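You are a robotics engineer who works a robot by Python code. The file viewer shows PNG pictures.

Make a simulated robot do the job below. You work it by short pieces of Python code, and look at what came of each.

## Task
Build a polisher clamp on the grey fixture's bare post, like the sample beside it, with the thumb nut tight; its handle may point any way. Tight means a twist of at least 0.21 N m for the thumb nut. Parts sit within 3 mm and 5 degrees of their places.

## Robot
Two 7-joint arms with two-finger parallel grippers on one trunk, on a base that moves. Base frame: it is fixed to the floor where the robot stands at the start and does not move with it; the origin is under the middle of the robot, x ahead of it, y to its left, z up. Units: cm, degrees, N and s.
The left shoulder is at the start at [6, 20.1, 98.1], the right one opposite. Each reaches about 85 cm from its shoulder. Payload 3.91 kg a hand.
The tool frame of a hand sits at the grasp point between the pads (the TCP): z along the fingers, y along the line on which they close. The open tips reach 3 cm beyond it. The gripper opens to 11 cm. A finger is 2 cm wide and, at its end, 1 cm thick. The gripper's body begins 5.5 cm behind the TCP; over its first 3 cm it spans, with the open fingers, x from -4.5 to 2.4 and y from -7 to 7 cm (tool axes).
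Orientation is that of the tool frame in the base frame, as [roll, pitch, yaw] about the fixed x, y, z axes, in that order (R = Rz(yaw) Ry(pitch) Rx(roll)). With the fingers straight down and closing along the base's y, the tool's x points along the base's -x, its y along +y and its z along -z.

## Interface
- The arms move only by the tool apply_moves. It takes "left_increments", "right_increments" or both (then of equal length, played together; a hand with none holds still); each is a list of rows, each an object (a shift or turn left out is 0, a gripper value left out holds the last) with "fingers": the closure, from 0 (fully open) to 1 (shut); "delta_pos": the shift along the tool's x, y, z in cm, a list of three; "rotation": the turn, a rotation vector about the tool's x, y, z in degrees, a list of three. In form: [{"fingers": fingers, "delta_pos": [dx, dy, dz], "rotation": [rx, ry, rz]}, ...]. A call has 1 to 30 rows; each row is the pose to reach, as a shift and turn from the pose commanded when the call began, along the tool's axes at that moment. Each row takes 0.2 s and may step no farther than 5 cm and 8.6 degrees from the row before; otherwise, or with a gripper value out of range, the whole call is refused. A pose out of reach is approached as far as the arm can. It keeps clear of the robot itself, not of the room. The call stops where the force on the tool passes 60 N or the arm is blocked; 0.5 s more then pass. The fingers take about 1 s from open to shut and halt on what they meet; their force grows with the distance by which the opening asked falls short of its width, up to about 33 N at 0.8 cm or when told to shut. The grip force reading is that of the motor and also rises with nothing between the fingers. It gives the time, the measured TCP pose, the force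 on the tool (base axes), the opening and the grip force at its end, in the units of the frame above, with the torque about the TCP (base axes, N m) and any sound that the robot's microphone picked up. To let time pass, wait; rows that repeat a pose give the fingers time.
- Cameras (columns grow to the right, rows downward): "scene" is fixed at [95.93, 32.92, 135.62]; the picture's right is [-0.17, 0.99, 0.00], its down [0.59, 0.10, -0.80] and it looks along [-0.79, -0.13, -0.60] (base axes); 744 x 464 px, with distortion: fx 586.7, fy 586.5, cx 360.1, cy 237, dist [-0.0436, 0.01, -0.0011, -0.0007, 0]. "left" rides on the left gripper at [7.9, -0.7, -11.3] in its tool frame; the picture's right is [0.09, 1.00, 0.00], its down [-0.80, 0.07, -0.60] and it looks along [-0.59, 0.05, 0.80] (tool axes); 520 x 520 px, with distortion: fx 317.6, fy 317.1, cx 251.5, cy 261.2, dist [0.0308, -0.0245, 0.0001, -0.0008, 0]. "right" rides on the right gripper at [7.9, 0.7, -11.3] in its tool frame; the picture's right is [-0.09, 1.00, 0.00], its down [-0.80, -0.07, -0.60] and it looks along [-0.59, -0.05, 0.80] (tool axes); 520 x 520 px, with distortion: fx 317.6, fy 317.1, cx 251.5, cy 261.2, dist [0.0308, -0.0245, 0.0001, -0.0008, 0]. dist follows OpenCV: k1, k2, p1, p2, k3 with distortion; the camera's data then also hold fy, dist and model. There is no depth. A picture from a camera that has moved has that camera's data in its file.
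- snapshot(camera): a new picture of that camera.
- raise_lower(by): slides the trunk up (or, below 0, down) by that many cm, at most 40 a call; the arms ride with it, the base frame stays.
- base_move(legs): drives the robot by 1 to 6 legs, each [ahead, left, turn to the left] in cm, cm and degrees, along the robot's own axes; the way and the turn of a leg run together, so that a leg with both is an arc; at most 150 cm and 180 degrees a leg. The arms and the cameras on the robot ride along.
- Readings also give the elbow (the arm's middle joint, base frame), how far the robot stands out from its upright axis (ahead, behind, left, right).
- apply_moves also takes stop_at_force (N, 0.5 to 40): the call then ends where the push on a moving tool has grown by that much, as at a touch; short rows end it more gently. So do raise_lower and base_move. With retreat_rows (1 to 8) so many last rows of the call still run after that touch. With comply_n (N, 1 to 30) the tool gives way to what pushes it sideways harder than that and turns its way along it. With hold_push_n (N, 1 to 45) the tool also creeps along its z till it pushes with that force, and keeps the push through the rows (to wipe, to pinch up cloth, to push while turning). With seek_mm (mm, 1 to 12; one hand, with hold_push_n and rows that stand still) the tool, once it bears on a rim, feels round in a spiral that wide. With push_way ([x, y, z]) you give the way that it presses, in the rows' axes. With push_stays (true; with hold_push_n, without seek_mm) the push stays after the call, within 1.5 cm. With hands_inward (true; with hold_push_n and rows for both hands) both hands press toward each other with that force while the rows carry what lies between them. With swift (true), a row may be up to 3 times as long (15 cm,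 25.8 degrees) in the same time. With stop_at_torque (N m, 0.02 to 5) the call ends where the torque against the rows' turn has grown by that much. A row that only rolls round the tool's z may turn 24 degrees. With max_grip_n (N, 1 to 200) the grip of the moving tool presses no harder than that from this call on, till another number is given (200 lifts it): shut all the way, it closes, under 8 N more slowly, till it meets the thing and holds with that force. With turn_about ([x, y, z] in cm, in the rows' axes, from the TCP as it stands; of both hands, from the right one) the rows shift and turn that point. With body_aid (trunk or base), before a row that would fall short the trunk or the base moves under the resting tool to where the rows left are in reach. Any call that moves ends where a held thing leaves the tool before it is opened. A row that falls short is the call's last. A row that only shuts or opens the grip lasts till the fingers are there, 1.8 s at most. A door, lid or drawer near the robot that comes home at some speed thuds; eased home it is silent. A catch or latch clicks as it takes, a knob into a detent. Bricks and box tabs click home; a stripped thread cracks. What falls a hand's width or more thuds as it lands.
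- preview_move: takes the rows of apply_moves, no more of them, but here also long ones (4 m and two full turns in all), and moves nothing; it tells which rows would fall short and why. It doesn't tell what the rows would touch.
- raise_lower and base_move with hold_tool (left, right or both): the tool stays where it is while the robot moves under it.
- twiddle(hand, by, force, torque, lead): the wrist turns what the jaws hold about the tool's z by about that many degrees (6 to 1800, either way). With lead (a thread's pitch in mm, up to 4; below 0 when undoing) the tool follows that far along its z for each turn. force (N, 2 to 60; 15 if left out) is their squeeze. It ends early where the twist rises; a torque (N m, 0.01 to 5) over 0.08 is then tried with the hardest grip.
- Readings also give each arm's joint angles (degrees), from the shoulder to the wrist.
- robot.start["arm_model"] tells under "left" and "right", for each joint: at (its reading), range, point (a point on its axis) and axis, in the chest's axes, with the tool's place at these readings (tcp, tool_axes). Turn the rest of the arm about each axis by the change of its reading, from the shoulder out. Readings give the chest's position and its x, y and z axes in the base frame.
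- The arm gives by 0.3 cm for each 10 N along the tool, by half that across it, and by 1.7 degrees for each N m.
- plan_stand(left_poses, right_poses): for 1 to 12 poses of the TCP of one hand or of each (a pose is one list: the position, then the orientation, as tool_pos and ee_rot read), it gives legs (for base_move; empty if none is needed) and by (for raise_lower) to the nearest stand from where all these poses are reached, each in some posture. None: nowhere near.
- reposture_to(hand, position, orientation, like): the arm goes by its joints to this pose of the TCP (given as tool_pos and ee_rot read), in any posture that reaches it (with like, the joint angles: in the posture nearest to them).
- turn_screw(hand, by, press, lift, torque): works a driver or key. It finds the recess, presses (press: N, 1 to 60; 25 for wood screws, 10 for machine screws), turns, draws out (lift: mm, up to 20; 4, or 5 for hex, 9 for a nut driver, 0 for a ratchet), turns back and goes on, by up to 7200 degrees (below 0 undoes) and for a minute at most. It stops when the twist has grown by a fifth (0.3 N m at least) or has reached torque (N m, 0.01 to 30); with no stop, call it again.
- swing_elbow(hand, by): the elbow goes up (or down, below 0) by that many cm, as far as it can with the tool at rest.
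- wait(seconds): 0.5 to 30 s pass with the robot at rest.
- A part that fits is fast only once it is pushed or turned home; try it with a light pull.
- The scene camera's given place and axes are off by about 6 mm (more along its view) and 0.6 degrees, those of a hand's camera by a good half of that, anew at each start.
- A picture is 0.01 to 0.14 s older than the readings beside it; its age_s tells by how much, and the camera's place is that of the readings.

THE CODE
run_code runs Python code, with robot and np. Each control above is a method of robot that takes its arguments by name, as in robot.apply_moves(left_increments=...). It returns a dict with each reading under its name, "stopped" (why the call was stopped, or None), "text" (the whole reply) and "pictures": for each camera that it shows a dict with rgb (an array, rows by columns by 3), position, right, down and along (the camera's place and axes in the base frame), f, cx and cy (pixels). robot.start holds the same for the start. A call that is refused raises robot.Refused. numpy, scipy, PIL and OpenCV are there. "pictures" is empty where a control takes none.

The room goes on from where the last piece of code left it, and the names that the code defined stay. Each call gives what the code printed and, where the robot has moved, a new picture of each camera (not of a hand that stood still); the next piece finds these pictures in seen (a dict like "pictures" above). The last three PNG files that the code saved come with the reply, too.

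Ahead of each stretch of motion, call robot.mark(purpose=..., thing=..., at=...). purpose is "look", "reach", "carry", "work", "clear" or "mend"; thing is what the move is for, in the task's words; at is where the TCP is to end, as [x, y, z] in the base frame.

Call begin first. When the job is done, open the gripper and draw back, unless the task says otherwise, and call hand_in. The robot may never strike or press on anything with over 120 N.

Request:
begin()

```text
The code runs in /workdir/runs/start0.
t: 0.0
left_tool_pos: [41.39, 45.12, 109.26]
left_ee_rot: [-179.9, -0.1, 179.9]
left_force: [-0.9, -0.1, 0.5]
left_torque: [0.0, -0.02, -0.01]
left_finger_gap: 11.01
left_gripper_force: 0.1
left_joint angles: [17.7, 11.0, -2.4, 69.3, -18.4, 92.4, -21.9]
left_elbow: [12.46, 33.35, 128.6]
right_tool_pos: [44.56, 1.42, 108.94]
right_ee_rot: [-180.0, -0.1, -180.0]
right_force: [0.8, -0.1, -0.7]
right_torque: [0.02, 0.0, -0.01]
right_finger_gap: 11.02
right_gripper_force: 0.1
right_joint angles: [-42.4, 33.6, -6.0, 67.7, -12.6, 91.1, 38.2]
right_elbow: [19.97, -18.02, 128.84]
trunk travel left (down, up): [-42.5, 16.5]
robot x, y, heading: [0.04, 0.22, 0.0]
stands out: [49.8, 28.7, 52.1, 29.8]
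chest position: [0.13, 0.03, 98.16]
chest axes: [[1.0, 0.0, -0.0016], [0.0, 1.0, -0.001], [0.0016, 0.001, 1.0]]
at 0 s; pictures: scene, right, left
```

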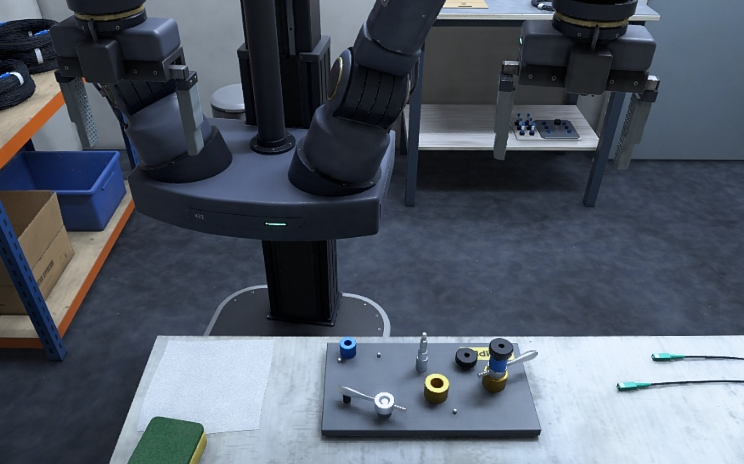

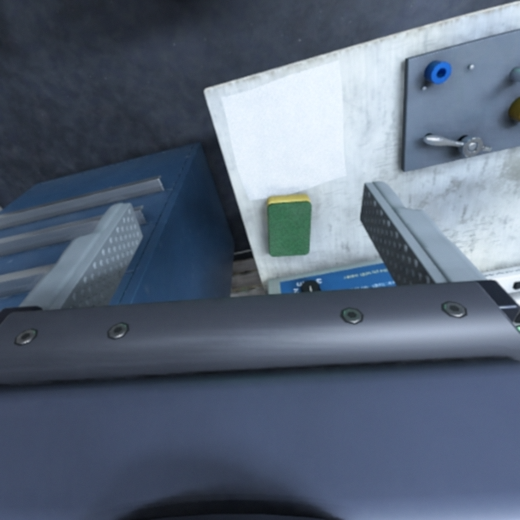

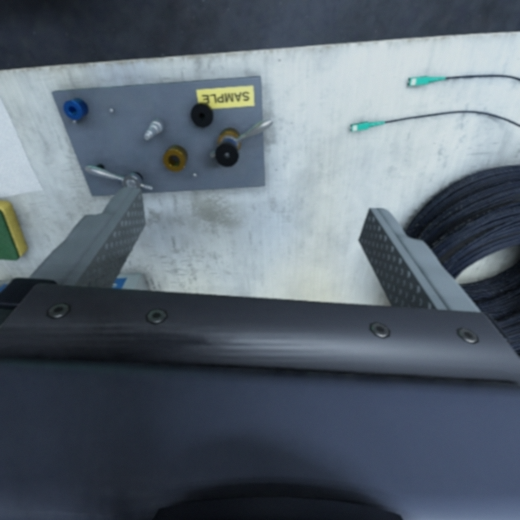

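```python
import cv2, json
from PIL import Image
print(robot.start.keys())
P=robot.start['pictures']
for k,v in P.items():
    print(k,{a:(b if a!='rgb' else b.shape) for a,b in v.items()})
def crop(pic,box,s,name):
    x0,y0,x1,y1=box
    im=pic['rgb'][y0:y1,x0:x1]
    im=cv2.resize(im,None,fx=s,fy=s,interpolation=cv2.INTER_CUBIC)
    Image.fromarray(im).save(name)
crop(P['scene'],(310,315,560,450),5,'a.png')
crop(P['left'],(40,60,300,220),5,'b.png')
crop(P['right'],(390,30,520,190),6,'c.png')
print(robot.start['arm_model'])
```

```text
dict_keys(['stopped', 'text', 't', 'left_tool_pos', 'left_ee_rot', 'left_force', 'left_torque', 'left_finger_gap', 'left_gripper_force', 'left_joint angles', 'left_elbow', 'right_tool_pos', 'right_ee_rot', 'right_force', 'right_torque', 'right_finger_gap', 'right_gripper_force', 'right_joint angles', 'right_elbow', 'trunk travel left (down, up)', 'robot x, y, heading', 'stands out', 'chest position', 'chest axes', 'pictures', 'arm_model'])
scene {'position': array([ 95.93,  32.92, 135.62]), 'right': array([-0.167,  0.986,  0.   ]), 'down': array([ 0.593 ,  0.1004, -0.7989]), 'along': array([-0.7877, -0.1334, -0.6014]), 'f': 586.7, 'cx': 360.1, 'cy': 237.0, 'fy': 586.5, 'dist': array([-0.0436,  0.01  , -0.0011, -0.0007,  0.    ]), 'model': 'radial', 'age_s': 0.031, 'rgb': (464, 744, 3)}
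right {'position': array([ 36.63,   2.3 , 120.21]), 'right': array([ 8.770e-02,  9.961e-01, -8.000e-04]), 'down': array([ 0.8008, -0.07  ,  0.5948]), 'along': array([ 0.5924, -0.0529, -0.8039]), 'f': 317.6, 'cx': 251.5, 'cy': 261.2, 'fy': 317.1, 'dist': array([ 0.0308, -0.0245,  0.0001, -0.0008,  0.    ]), 'model': 'radial', 'age_s': 0.029, 'rgb': (520, 520, 3)}
left {'position': array([ 33.28,  44.39, 120.5 ]), 'right': array([-8.87e-02,  9.96e-01, -8.00e-04]), 'down': array([0.8017, 0.0719, 0.5933]), 'along': array([ 0.5911,  0.052 , -0.805 ]), 'f': 317.6, 'cx': 251.5, 'cy': 261.2, 'fy': 317.1, 'dist': array([ 0.0308, -0.0245,  0.0001, -0.0008,  0.    ]), 'model': 'radial', 'age_s': 0.043, 'rgb': (520, 520, 3)}
{'left': {'at': [17.66, 11.02, -2.35, 69.32, -18.36, 92.4, -21.91], 'range': [[-129.0, 129.0], [-84.0, 118.0], [-147.0, 147.0], [2.0, 152.0], [-164.0, 164.0], [-115.0, 115.0], [-172.0, 172.0]], 'point': [[5.86, 14.54, -15.07], [5.84, 20.04, 0.05], [7.67, 23.99, 9.21], [11.95, 33.22, 30.57], [21.2, 36.94, 31.01], [40.87, 44.85, 31.96], [40.88, 44.86, 24.96]], 'axis': [[-0.0016, 0.3419, 0.9397], [-0.3028, 0.8954, -0.3263], [-0.1807, -0.3901, -0.9029], [-0.341, 0.8859, -0.3145], [-0.9269, -0.3726, -0.0445], [-0.373, 0.9278, 0.0001], [-0.0024, -0.0011, 1.0]], 'slides': [False, False, False, False, False, False, False], 'tcp': [40.92, 44.87, 11.46], 'tool_axes': [[-1.0, 0.0002, -0.0024], [0.0002, 1.0, 0.0011], [0.0024, 0.0011, -1.0]]}, 'right': {'at': [-42.39, 33.61, -5.97, 67.7, -12.61, 91.09, 38.18], 'range': [[-129.0, 129.0], [-84.0, 118.0], [-147.0, 147.0], [2.0, 152.0], [-164.0, 164.0], [-115.0, 115.0], [-172.0, 172.0]], 'point': [[5.86, -14.71, -15.1], [5.84, -20.24, 0.01], [9.97, -19.59, 9.25], [19.61, -18.08, 30.8], [27.46, -11.91, 31.02], [44.13, 1.2, 31.48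], [44.15, 1.2, 24.48]], 'axis': [[0.0015, 0.3439, -0.939], [-0.6746, 0.6936, 0.2529], [0.4074, 0.064, 0.911], [-0.6068, 0.7645, 0.2176], [0.7861, 0.6178, 0.0216], [-0.6179, 0.7862, -0.0007], [0.0024, 0.001, -1.0]], 'slides': [False, False, False, False, False, False, False], 'tcp': [44.18, 1.22, 10.98], 'tool_axes': [[-1.0, 0.0002, -0.0024], [0.0002, 1.0, 0.001], [0.0024, 0.001, -1.0]]}}
at 0 s; pictures: a.png, b.png, c.png
```

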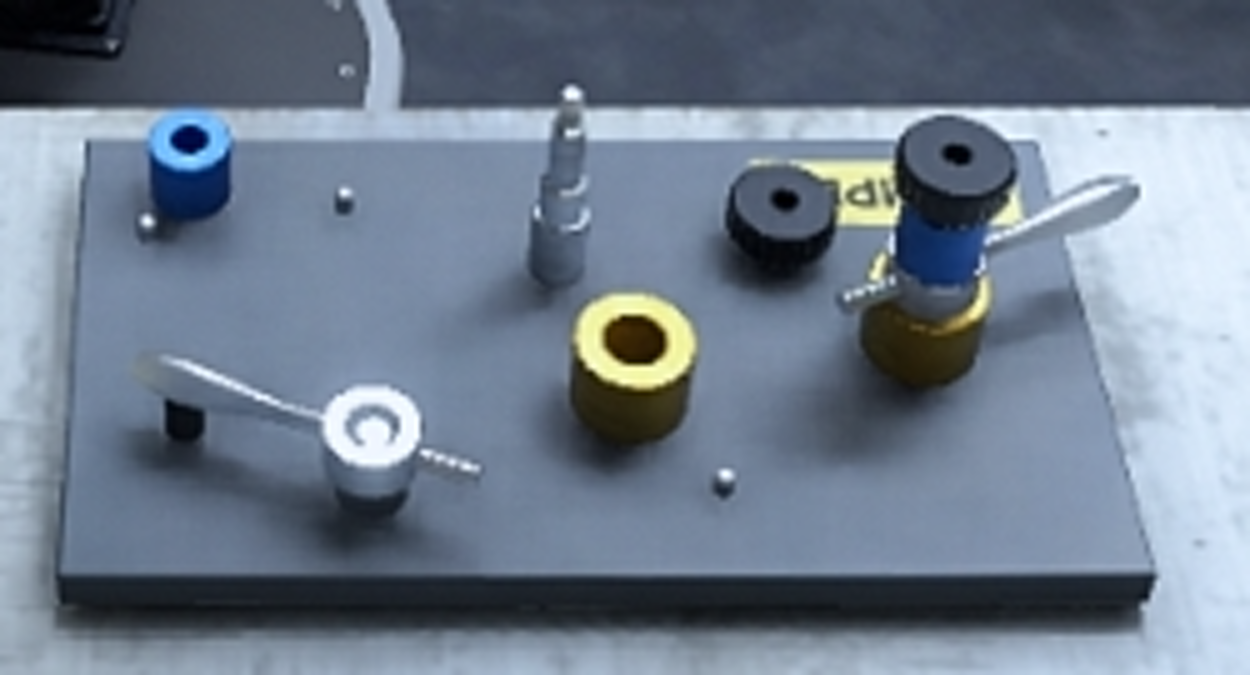

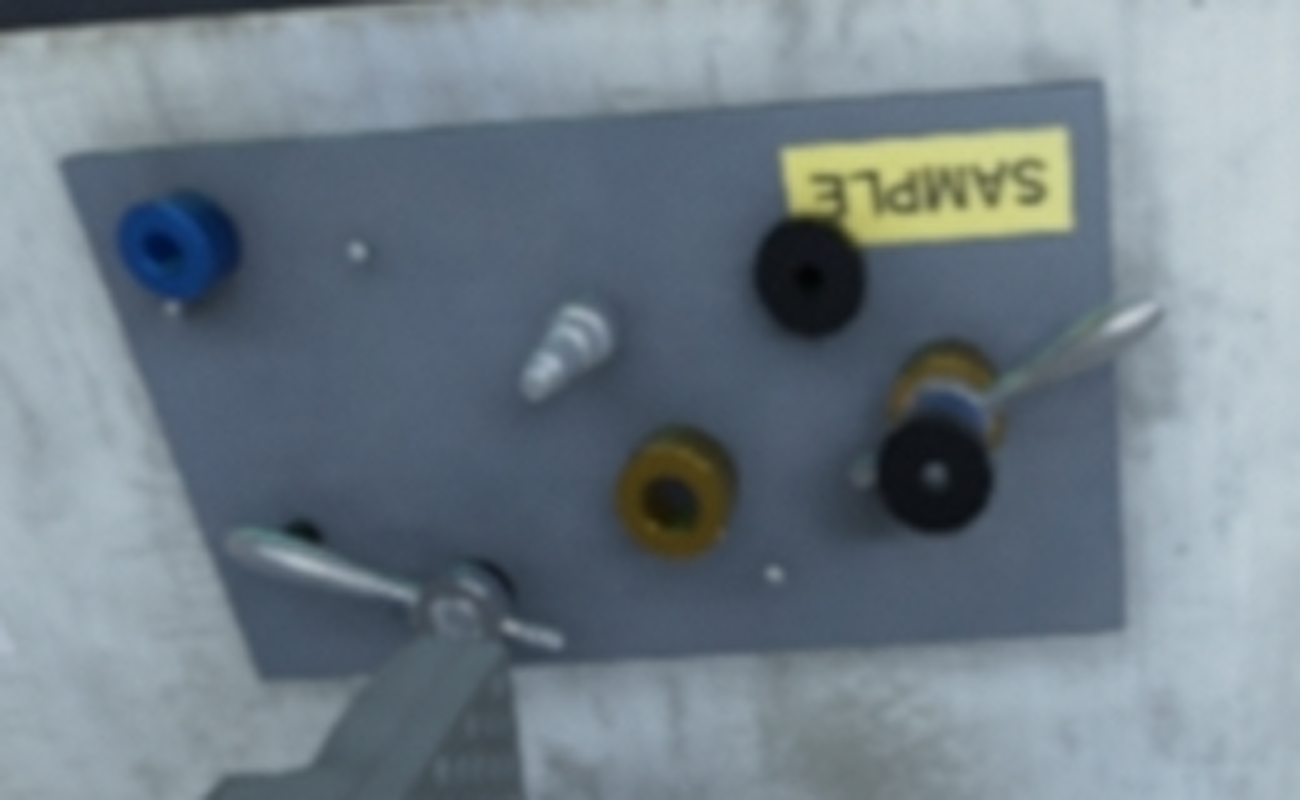

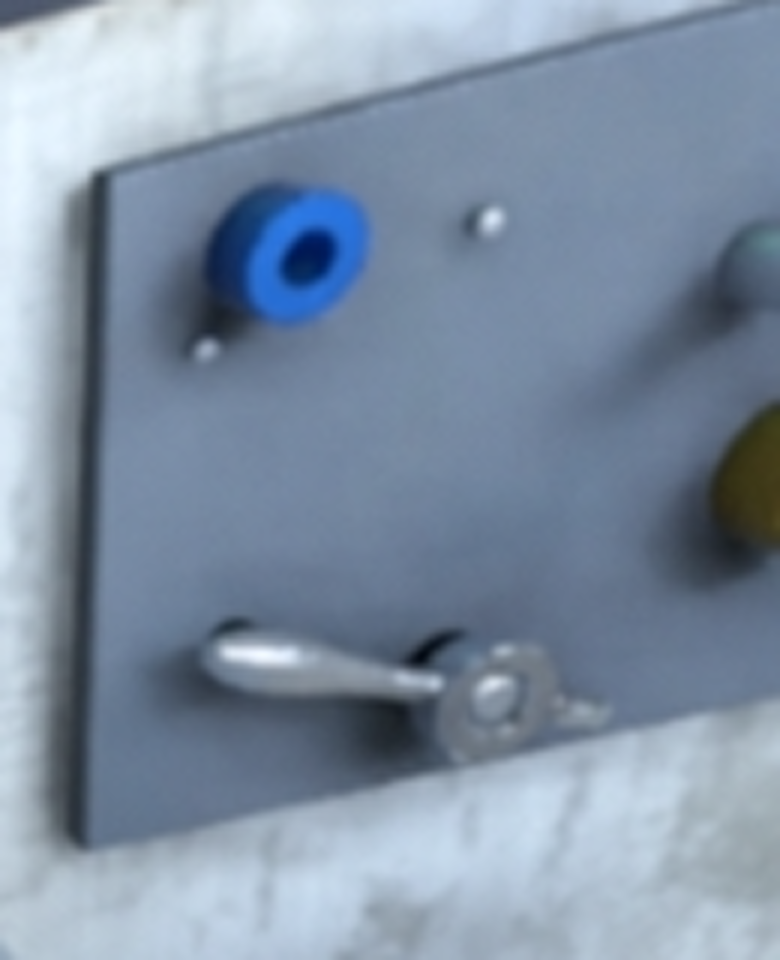

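```python
from scipy.spatial.transform import Rotation as Rot
from scipy.optimize import least_squares
def Kof(p): return np.array([[p['f'],0,p['cx']],[0,p['fy'],p['cy']],[0,0,1.]])
def Rof(p):
    R=np.array([p['right'],p['down'],p['along']],float)
    u,s,vt=np.linalg.svd(R); return u@vt
def ray(p,u,v):
    n=cv2.undistortPoints(np.array([[[u,v]]],float),Kof(p),np.array(p['dist'],float))[0,0]
    d=Rof(p).T@np.array([n[0],n[1],1.]); return np.array(p['position'],float),d/np.linalg.norm(d)
def proj(p,X):
    X=np.atleast_2d(np.array(X,float))
    Xc=(X-np.array(p['position']))@Rof(p).T
    x=Xc[:,0]/Xc[:,2]; y=Xc[:,1]/Xc[:,2]
    k1,k2,p1,p2,k3=p['dist']; r2=x*x+y*y
    f=1+k1*r2+k2*r2*r2+k3*r2**3
    xd=x*f+2*p1*x*y+p2*(r2+2*x*x); yd=y*f+p1*(r2+2*y*y)+2*p2*x*y
    return np.stack([p['f']*xd+p['cx'],p['fy']*yd+p['cy']],1)
def tri(obs):
    A=np.zeros((3,3));b=np.zeros(3)
    for p,u,v in obs:
        o,d=ray(p,u,v); M=np.eye(3)-np.outer(d,d); A+=M;b+=M@o
    X=np.linalg.solve(A,b)
    return X,[np.round(proj(p,X)[0]-[u,v],1) for p,u,v in obs]
def onz(p,u,v,z):
    o,d=ray(p,u,v); return o+d*(z-o[2])/d[2]
S=lambda x,y:(P['scene'],310+(x+.5)/5-.5,315+(y+.5)/5-.5)
L=lambda x,y:(P['left'],40+(x+.5)/5-.5,60+(y+.5)/5-.5)
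Rr=lambda x,y:(P['right'],390+(x+.5)/6-.5,30+(y+.5)/6-.5)
pts={'c_nearR':[S(86,142),L(62,160),Rr(104,175)],
'c_nearL':[S(1037,142),L(1102,80)],
'c_farR':[S(60,574),L(262,680),Rr(90,846)],
'c_farL':[S(1155,573),L(1125,628)],
'blue':[S(190,138),L(160,247),Rr(308,257)],
'hub':[S(372,425),L(457,612),Rr(496,702)],
'gold':[S(634,340),L(670,502)],
'nut':[S(783,199),L(808,277)],
'snut':[S(957,153),L(935,473)],
'post':[S(571,93),L(535,388)],
'pin1':[S(344,195),L(357,250),Rr(489,218)],
'pin2':[S(724,477),L(774,573)],
'pin3':[S(146,222),L(173,308),Rr(206,349)],
'htip':[S(133,367),L(226,541),Rr(203,655)],
'hpin':[S(480,470),L(563,641),Rr(609,714)],
'shtip':[S(1138,187),L(1163,307)],
}
for k,o in pts.items():
    X,r=tri(o); print(k,np.round(X,2),r)
```

```text
c_nearR [41.9  19.82 75.69] [array([ 4.9, -0.2]), array([-3.5, -2.7]), array([-4.1,  4.7])]
c_nearL [37.98 45.38 75.87] [array([3.4, 0.7]), array([-3.6, -1.1])]
c_farR [55.63 22.12 75.94] [array([ 5.4, -0.8]), array([-1.7, -1.9]), array([-3.5,  3.5])]
c_farL [51.74 47.53 76.11] [array([3.7, 0.6]), array([-2.8, -0.8])]
blue [43.27 22.98 77.99] [array([ 4.9, -0.8]), array([-2.7, -1.8]), array([-4.8,  4.1])]
hub [51.96 29.   78.36] [array([ 5.3, -0.8]), array([-2.2, -1.2]), array([-4. ,  2.5])]
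gold [48.51 34.81 78.07] [array([3.4, 1.3]), array([-3.4, -0.8])]
nut [42.7  38.41 77.44] [array([3.6, 1.2]), array([-3.8, -1.1])]
snut [45.5  42.05 82.89] [array([4. , 0.9]), array([-4., -1.])]
post [44.6  32.71 82.3 ] [array([3.8, 1.7]), array([-4.6, -1.1])]
pin1 [43.17 27.12 76.45] [array([ 4.9, -0.9]), array([-2.8, -2.4]), array([-4.9,  4.6])]
pin2 [50.9  37.29 76.37] [array([3.5, 1.2]), array([-3.1, -0.7])]
pin3 [45.03 22.14 76.44] [array([ 5.2, -0.5]), array([-3. , -2.2]), array([-4.3,  4.2])]
htip [50.71 22.88 77.7 ] [array([ 4.7, -0.8]), array([-1.8, -1.6]), array([-3.8,  3.3])]
hpin [52.6  31.71 78.09] [array([ 5.7, -0.9]), array([-2.4, -1.7]), array([-4.1,  3. ])]
shtip [42.24 47.24 79.09] [array([3.7, 0.5]), array([-3.7, -1. ])]
at 0 s; pictures: none, as the robot has not moved
```

```python
def Rtool(rpy): return Rot.from_euler('xyz',rpy,degrees=True).as_matrix()
st=robot.start
def fing(side,r,gap=None):
    p=np.array(r[side+'_tool_pos']);R=Rtool(r[side+'_ee_rot']); g=(gap or r[side+'_finger_gap'])/2
    return np.array([p+R@np.array([x,s*y,3]) for s in(-1,1) for y in (g,g+1) for x in(-1,1)])
def show(pic,box,s,name,marks=None,gamma=1.0,lines=None):
    x0,y0,x1,y1=box
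    im=pic['rgb'][y0:y1,x0:x1]
    if gamma!=1: im=(255*(im/255.)**gamma).astype(np.uint8)
    im=cv2.resize(im,None,fx=s,fy=s,interpolation=cv2.INTER_CUBIC).copy()
    if marks is not None:
        for u,v in marks:
            cv2.circle(im,(int(round((u-x0+.5)*s-.5)),int(round((v-y0+.5)*s-.5))),2,(255,0,0),-1)
    if lines is not None:
        for l in lines:
            q=((np.array(l)-[x0,y0]+.5)*s-.5)
            cv2.polylines(im,[np.round(q*16).astype(np.int32)],False,(255,0,0),1,cv2.LINE_AA,4)
    if name: Image.fromarray(im).save(name)
    return im
a=show(P['left'],(60,160,180,290),6,None,proj(P['left'],fing('left',st)))
b=show(P['left'],(340,160,460,290),6,None,proj(P['left'],fing('left',st)))
Image.fromarray(np.hstack([a,b])).save('a.png')
a=show(P['scene'],(480,40,670,190),4,None,proj(P['scene'],fing('left',st)))
b=show(P['scene'],(40,40,230,190),4,None,proj(P['scene'],fing('right',st)))
Image.fromarray(np.hstack([b,a])).save('b.png')
show(P['scene'],(405,325,545,410),10,'c.png',gamma=0.7)
print(proj(P['left'],fing('left',st)))
```

```text
[[144.60128732 232.48133012]
 [140.00312704 197.1091064 ]
 [124.87829508 230.96106377]
 [118.71643351 195.30165251]
 [351.638175   248.23953481]
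 [362.75249118 215.42535027]
 [369.80790869 249.60387683]
 [382.25318872 216.97340345]]
at 0 s; pictures: a.png, b.png, c.png
```

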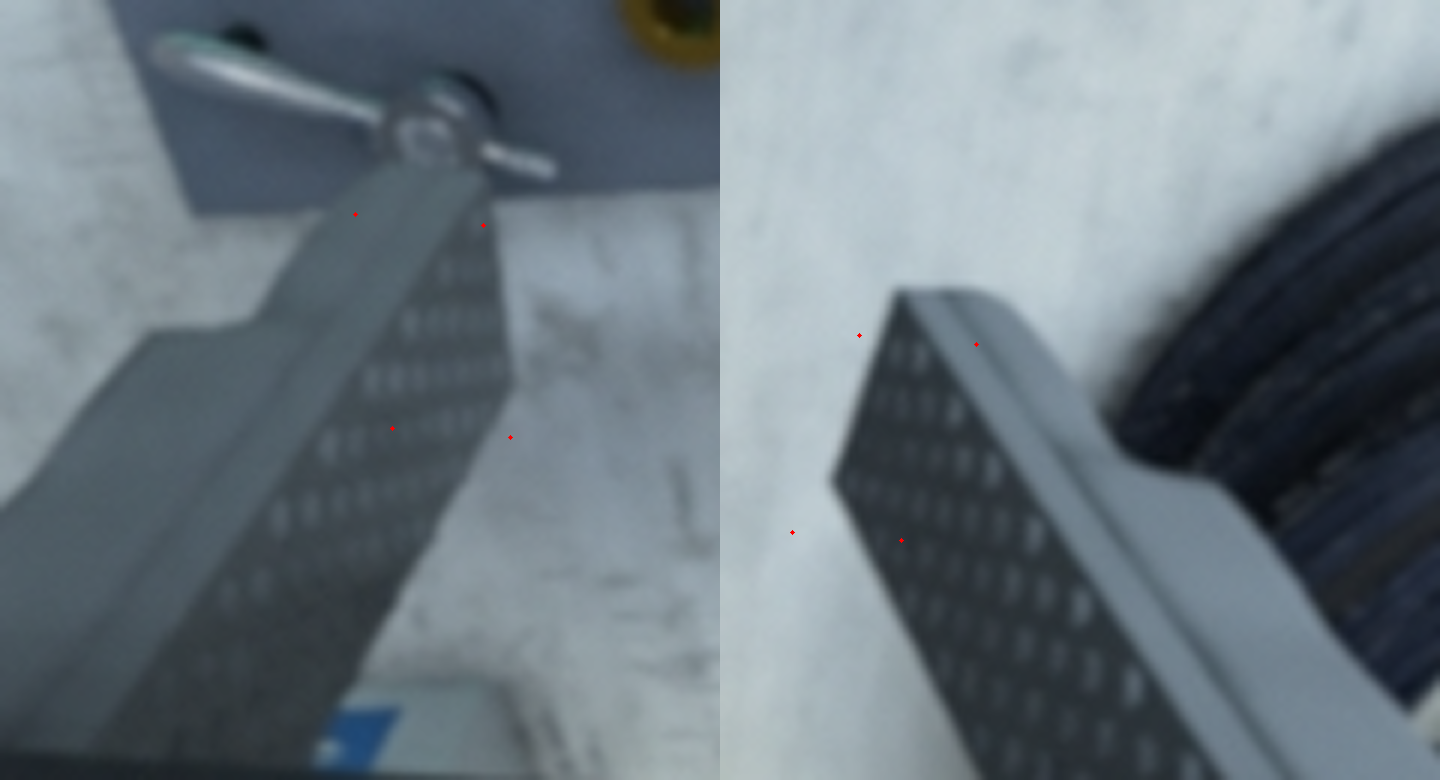

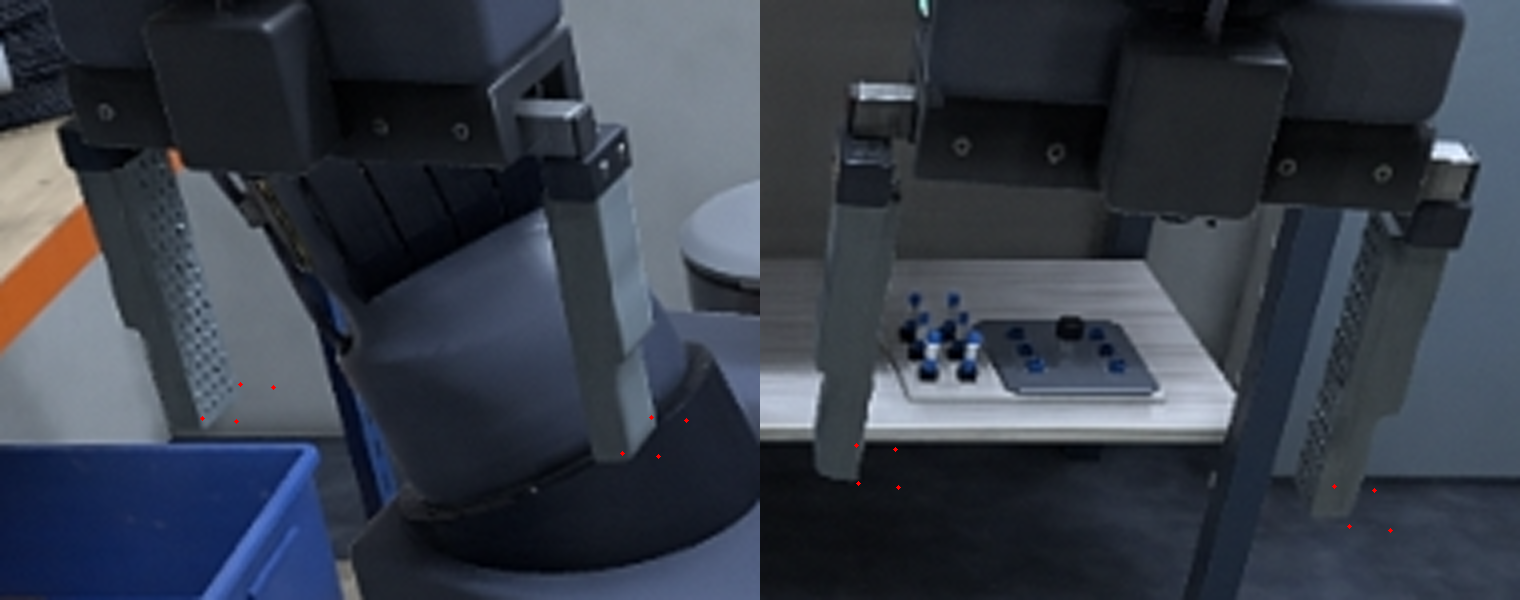

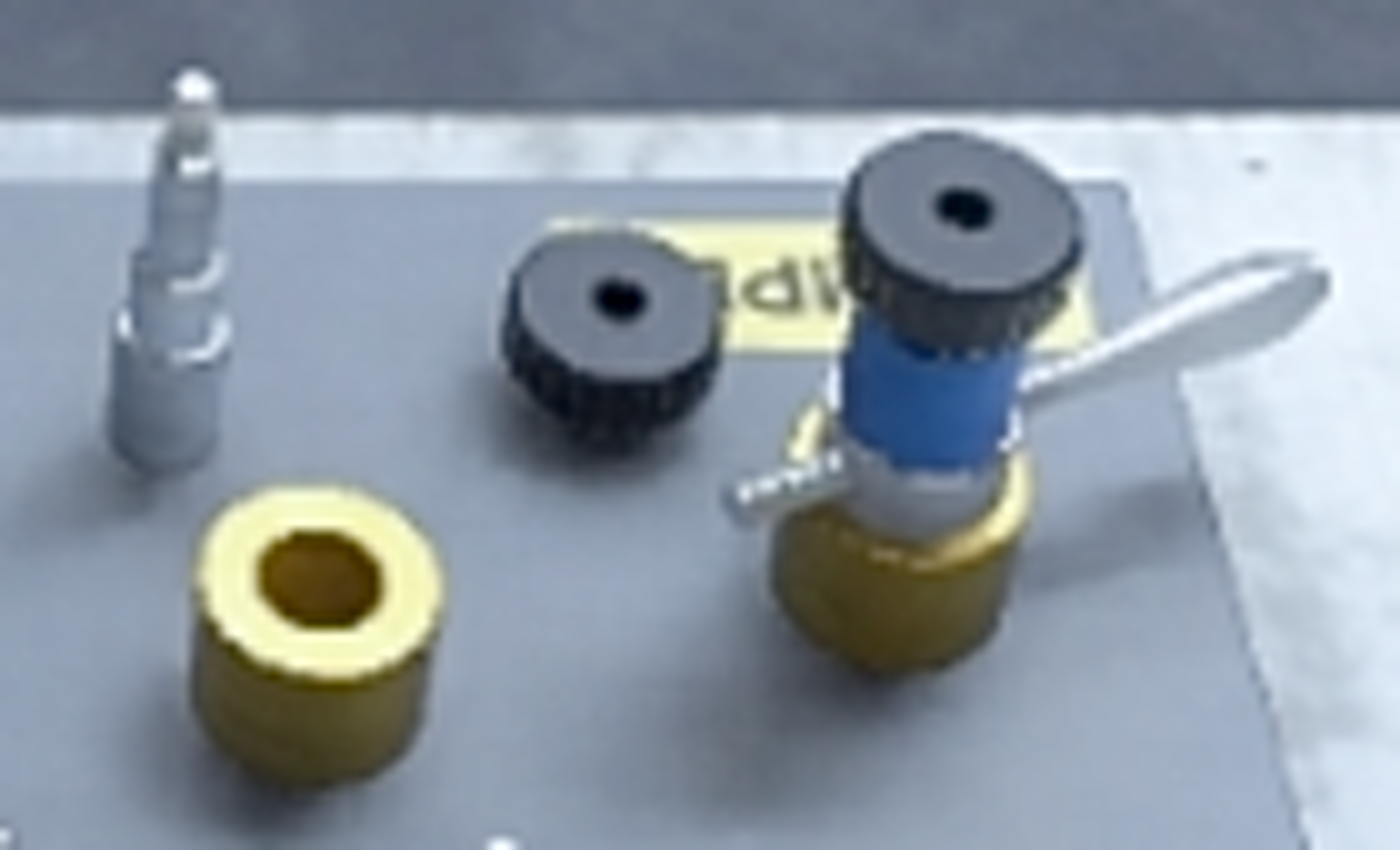

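```python
from scipy.spatial.transform import Slerp
last=robot.start
views=[('L0',P['left'],robot.start)]
def pose(r=None):
    r=r or last
    return np.array(r['left_tool_pos'],float),Rtool(r['left_ee_rot'])
def Rdown(yaw):  # yaw 0: closing along base y
    return Rot.from_euler('z',yaw,degrees=True).as_matrix()@np.diag([-1.,1,-1])
def clos(gap): return float(np.clip(1-gap/11.0,0,1))
def mkrows(wps,R1=None,gap=None,gap0=None,vmax=3.0,rmax=7.5,blend=3.0,n=None,rwin=(0,1),gwin=(0,1)):
    p0,R0=pose()
    if R1 is None: R1=R0
    W=[p0]+[np.array(w,float) for w in wps]
    pl=[W[0]]
    for i in range(1,len(W)-1):
        a,b,c=W[i-1],W[i],W[i+1]
        d1=min(blend,np.linalg.norm(b-a)/2);d2=min(blend,np.linalg.norm(c-b)/2)
        A=b+(a-b)/np.linalg.norm(a-b)*d1;C=b+(c-b)/np.linalg.norm(c-b)*d2
        for t in np.linspace(0,1,12): pl.append((1-t)**2*A+2*t*(1-t)*b+t*t*C)
    pl.append(W[-1]); pl=np.array(pl)
    s=np.r_[0,np.cumsum(np.linalg.norm(np.diff(pl,axis=0),axis=1))]
    rv=Rot.from_matrix(R0.T@R1).as_rotvec(degrees=True)
    ang=np.linalg.norm(rv)
    if n is None: n=int(max(2,np.ceil(1.5*s[-1]/vmax),np.ceil(1.5*ang/rmax/(rwin[1]-rwin[0]))))
    rows=[]
    for k in range(1,n+1):
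        t=k/n; u=3*t*t-2*t**3
        p=np.array([np.interp(u*s[-1],s,pl[:,j]) for j in range(3)])
        ur=float(np.clip((u-rwin[0])/(rwin[1]-rwin[0]),0,1))
        row={'delta_pos':[float(x) for x in R0.T@(p-p0)],'rotation':[float(x) for x in rv*ur]}
        if gap is not None:
            g0=gap0 if gap0 is not None else last['left_finger_gap']
            ug=float(np.clip((t-gwin[0])/(gwin[1]-gwin[0]),0,1))
            row['fingers']=clos(g0+(gap-g0)*ug)
        rows.append(row)
    return rows
def rep(r):
    print('t',r['t'],'stop',r['stopped'],'pos',r['left_tool_pos'],'rot',r['left_ee_rot'],'F',r['left_force'],'T',r['left_torque'],'gap',r['left_finger_gap'],'gf',r['left_gripper_force'],'q',r['left_joint angles'])
def go(rows,name=None,**kw):
    global last
    r=robot.apply_moves(left_increments=rows,**kw); last=r; rep(r)
    if name and 'left' in r['pictures']: views.append((name,r['pictures']['left'],r))
    return r
rows=mkrows([[48.5,34.8,86]],Rdown(78),gap=5)
print(robot.preview_move(left_increments=rows)['text'])
robot.mark(purpose='reach',thing='brass bush',at=[48.5,34.8,79.3])
r=go(mkrows([[47.3,36.5,92]],Rdown(45),gap=7.5),'L1')
print(r['text'])
```

```text
every row is in reach
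t 3.4 stop None pos [47.18, 36.62, 92.14] rot [-179.7, 0.3, -134.8] F [0.0, -0.7, 0.4] T [-0.02, -0.02, 0.02] gap 7.47 gf 0.1 q [8.7, 23.1, -7.3, 89.0, -18.3, 63.3, 37.3]
t: 3.4
left_tool_pos: [47.18, 36.62, 92.14]
left_ee_rot: [-179.7, 0.3, -134.8]
left_force: [0.0, -0.7, 0.4]
left_torque: [-0.02, -0.02, 0.02]
left_finger_gap: 7.47
left_gripper_force: 0.1
left_joint angles: [8.7, 23.1, -7.3, 89.0, -18.3, 63.3, 37.3]
left_elbow: [19.27, 32.79, 126.45]
right_tool_pos: [44.59, 1.4, 108.98]
right_ee_rot: [-180.0, -0.1, -180.0]
right_force: [0.6, -0.4, 0.7]
right_torque: [-0.03, 0.0, -0.02]
right_finger_gap: 11.02
right_gripper_force: 0.0
right_joint angles: [-42.4, 33.7, -6.0, 67.5, -12.6, 91.3, 38.2]
right_elbow: [19.97, -18.02, 128.84]
left joints allow a turn about the tool's z of: [230.0, -190.0]
trunk travel left (down, up): [-42.5, 16.5]
robot x, y, heading: [0.04, 0.22, 0.0]
stands out: [52.8, 28.7, 42.2, 29.8]
chest position: [0.15, 0.02, 98.16]
chest axes: [[1.0, 0.0, -0.0018], [0.0, 1.0, -0.0009], [0.0018, 0.0009, 1.0]]
at 3 s; pictures: scene, left
```

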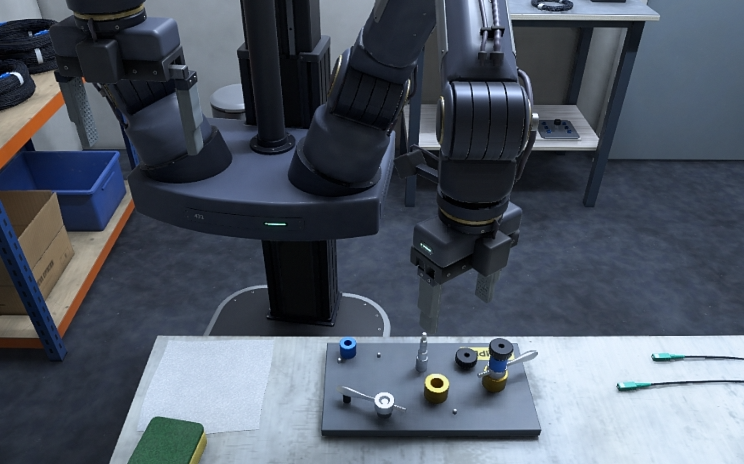

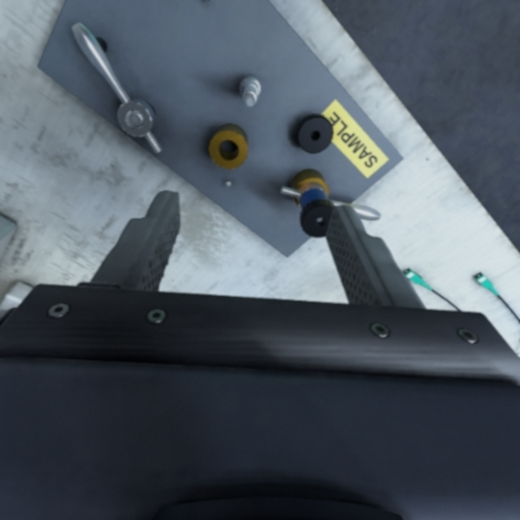

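```python
p1=views[-1][1]
print({k:v for k,v in p1.items() if k!='rgb'})
show(p1,(195,60,415,265),6,'a.png',gamma=0.7)
show(p1,(25,0,225,200),6,'b.png',gamma=0.7)
scenes=[(P['scene'],robot.start),(seen['scene'],last)]
```

```text
{'position': array([ 33.28,  44.39, 120.5 ]), 'right': array([-8.87e-02,  9.96e-01, -8.00e-04]), 'down': array([0.8017, 0.0719, 0.5933]), 'along': array([ 0.5911,  0.052 , -0.805 ]), 'f': 317.6, 'cx': 251.5, 'cy': 261.2, 'fy': 317.1, 'dist': array([ 0.0308, -0.0245,  0.0001, -0.0008,  0.    ]), 'model': 'radial', 'age_s': 0.043}
at 3 s; pictures: a.png, b.png
```

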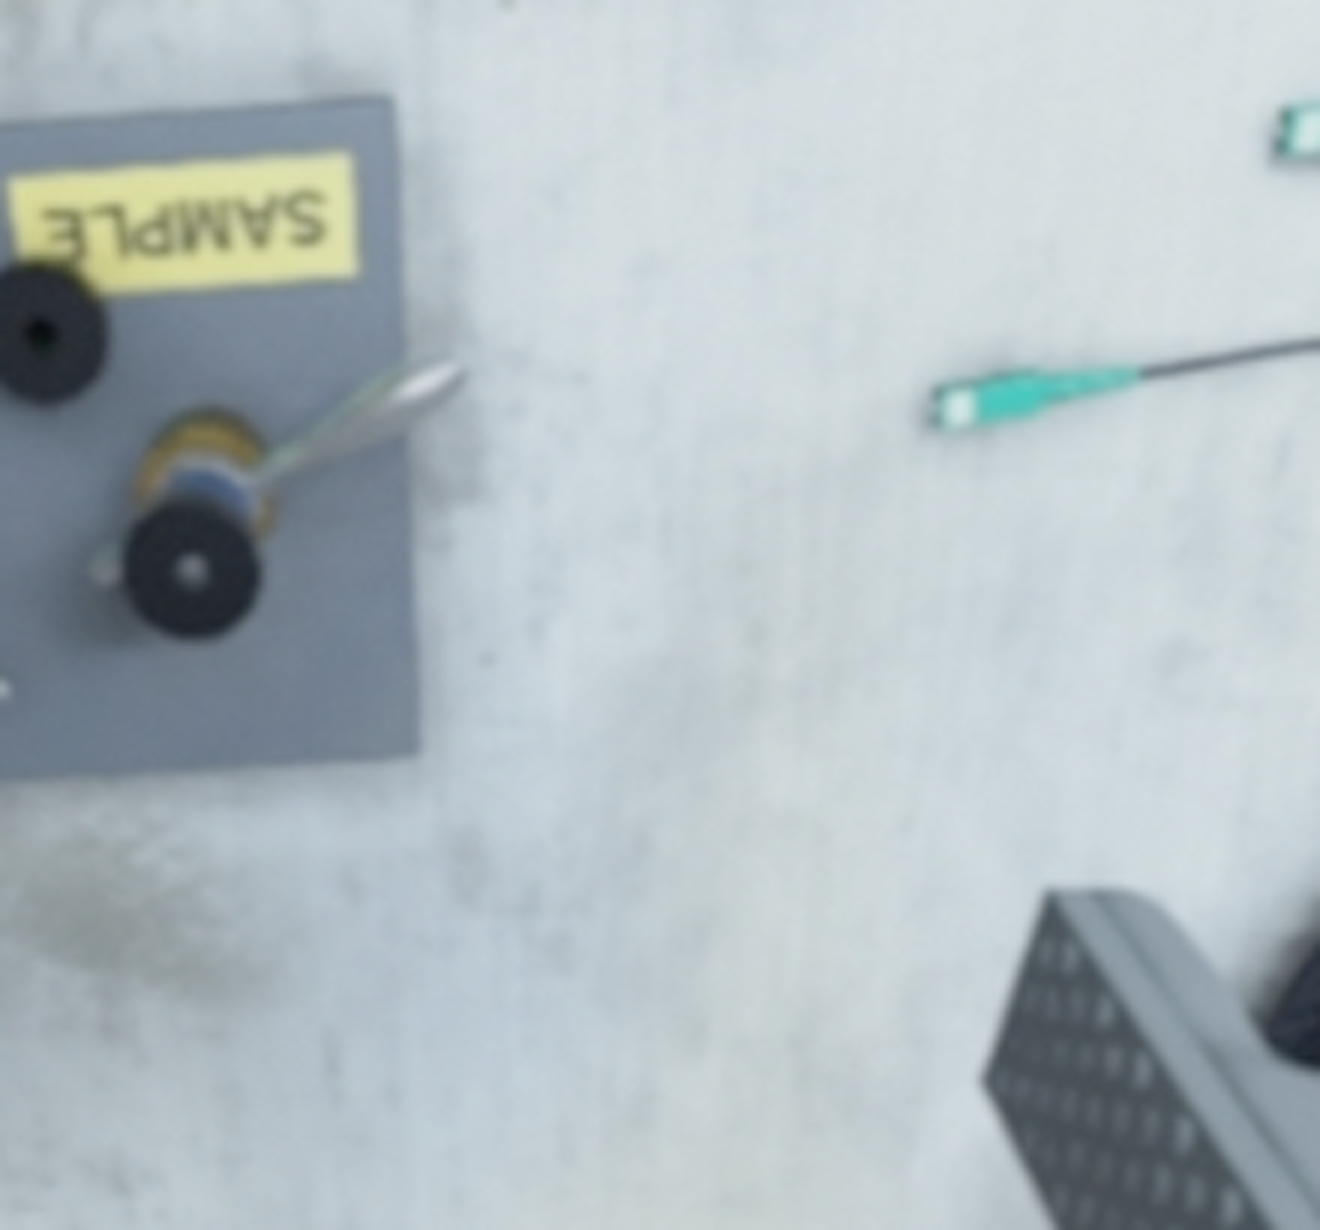

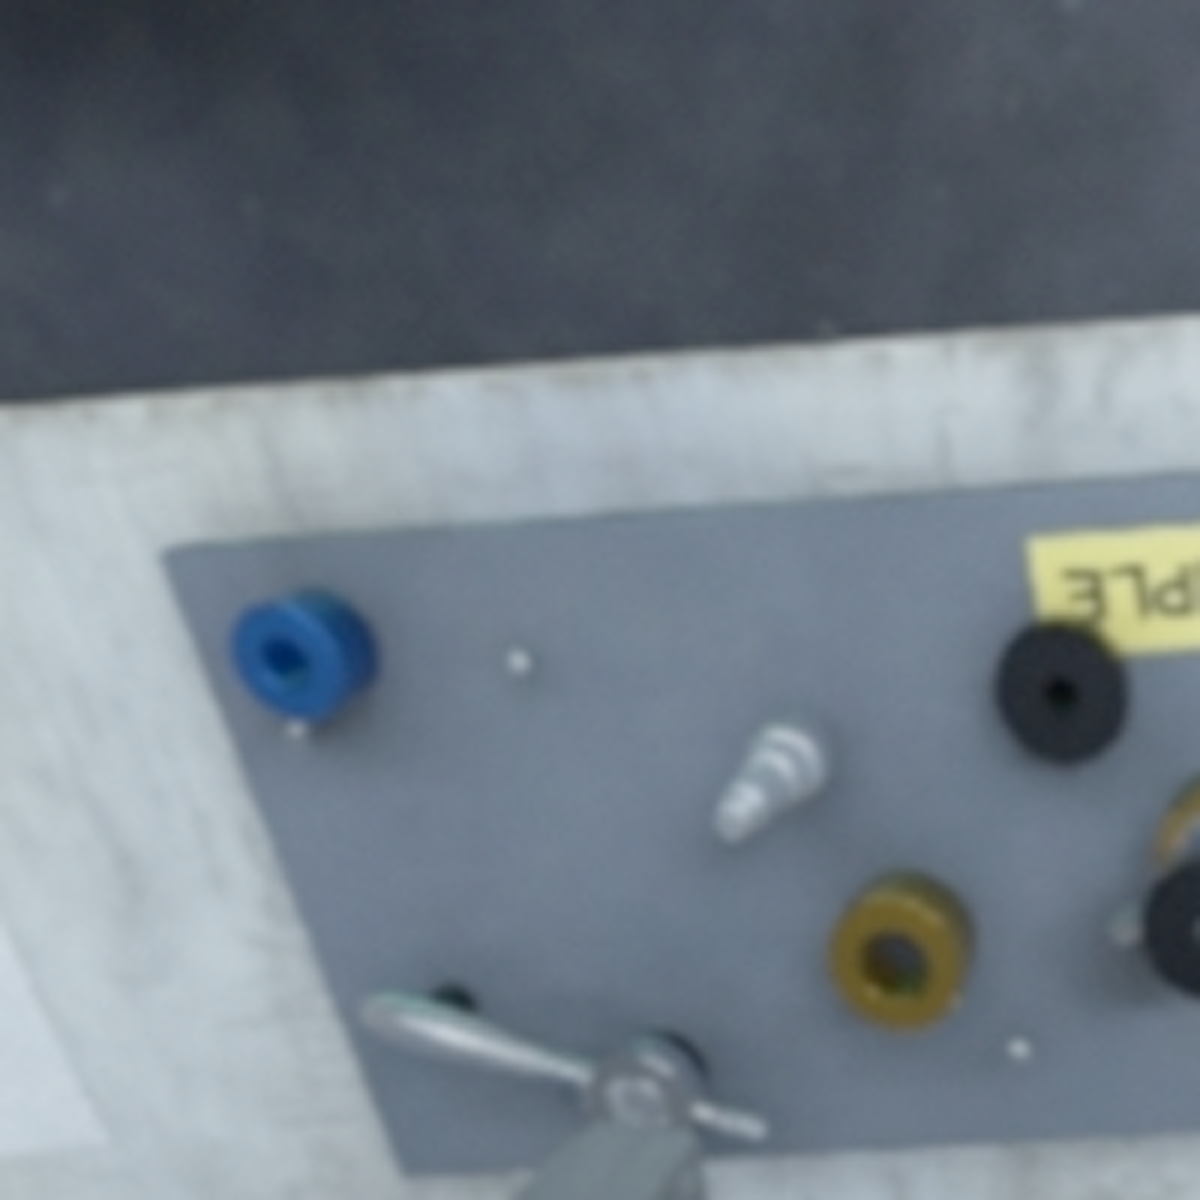

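```python
print(last['pictures'].keys(), seen.keys())
s=robot.snapshot(camera='left'); print(s.keys(), s['text'])
p1=seen['left']; views.append(('L1',p1,last))
print({k:v for k,v in p1.items() if k!='rgb'})
show(p1,(195,60,415,265),6,'a.png',gamma=0.7)
show(p1,(25,0,225,200),6,'b.png',gamma=0.7)
```

```text
dict_keys([]) dict_keys(['scene', 'right', 'left'])
dict_keys(['stopped', 'text', 'taken', 'pictures']) taken
{'position': array([ 41.83,  30.45, 103.35]), 'right': array([-0.7679,  0.6406, -0.0056]), 'down': array([0.5116, 0.6186, 0.5963]), 'along': array([ 0.3854,  0.4551, -0.8027]), 'f': 317.6, 'cx': 251.5, 'cy': 261.2, 'fy': 317.1, 'dist': array([ 0.0308, -0.0245,  0.0001, -0.0008,  0.    ]), 'model': 'radial', 'age_s': 0.036}
at 3 s; pictures: a.png, b.png
```

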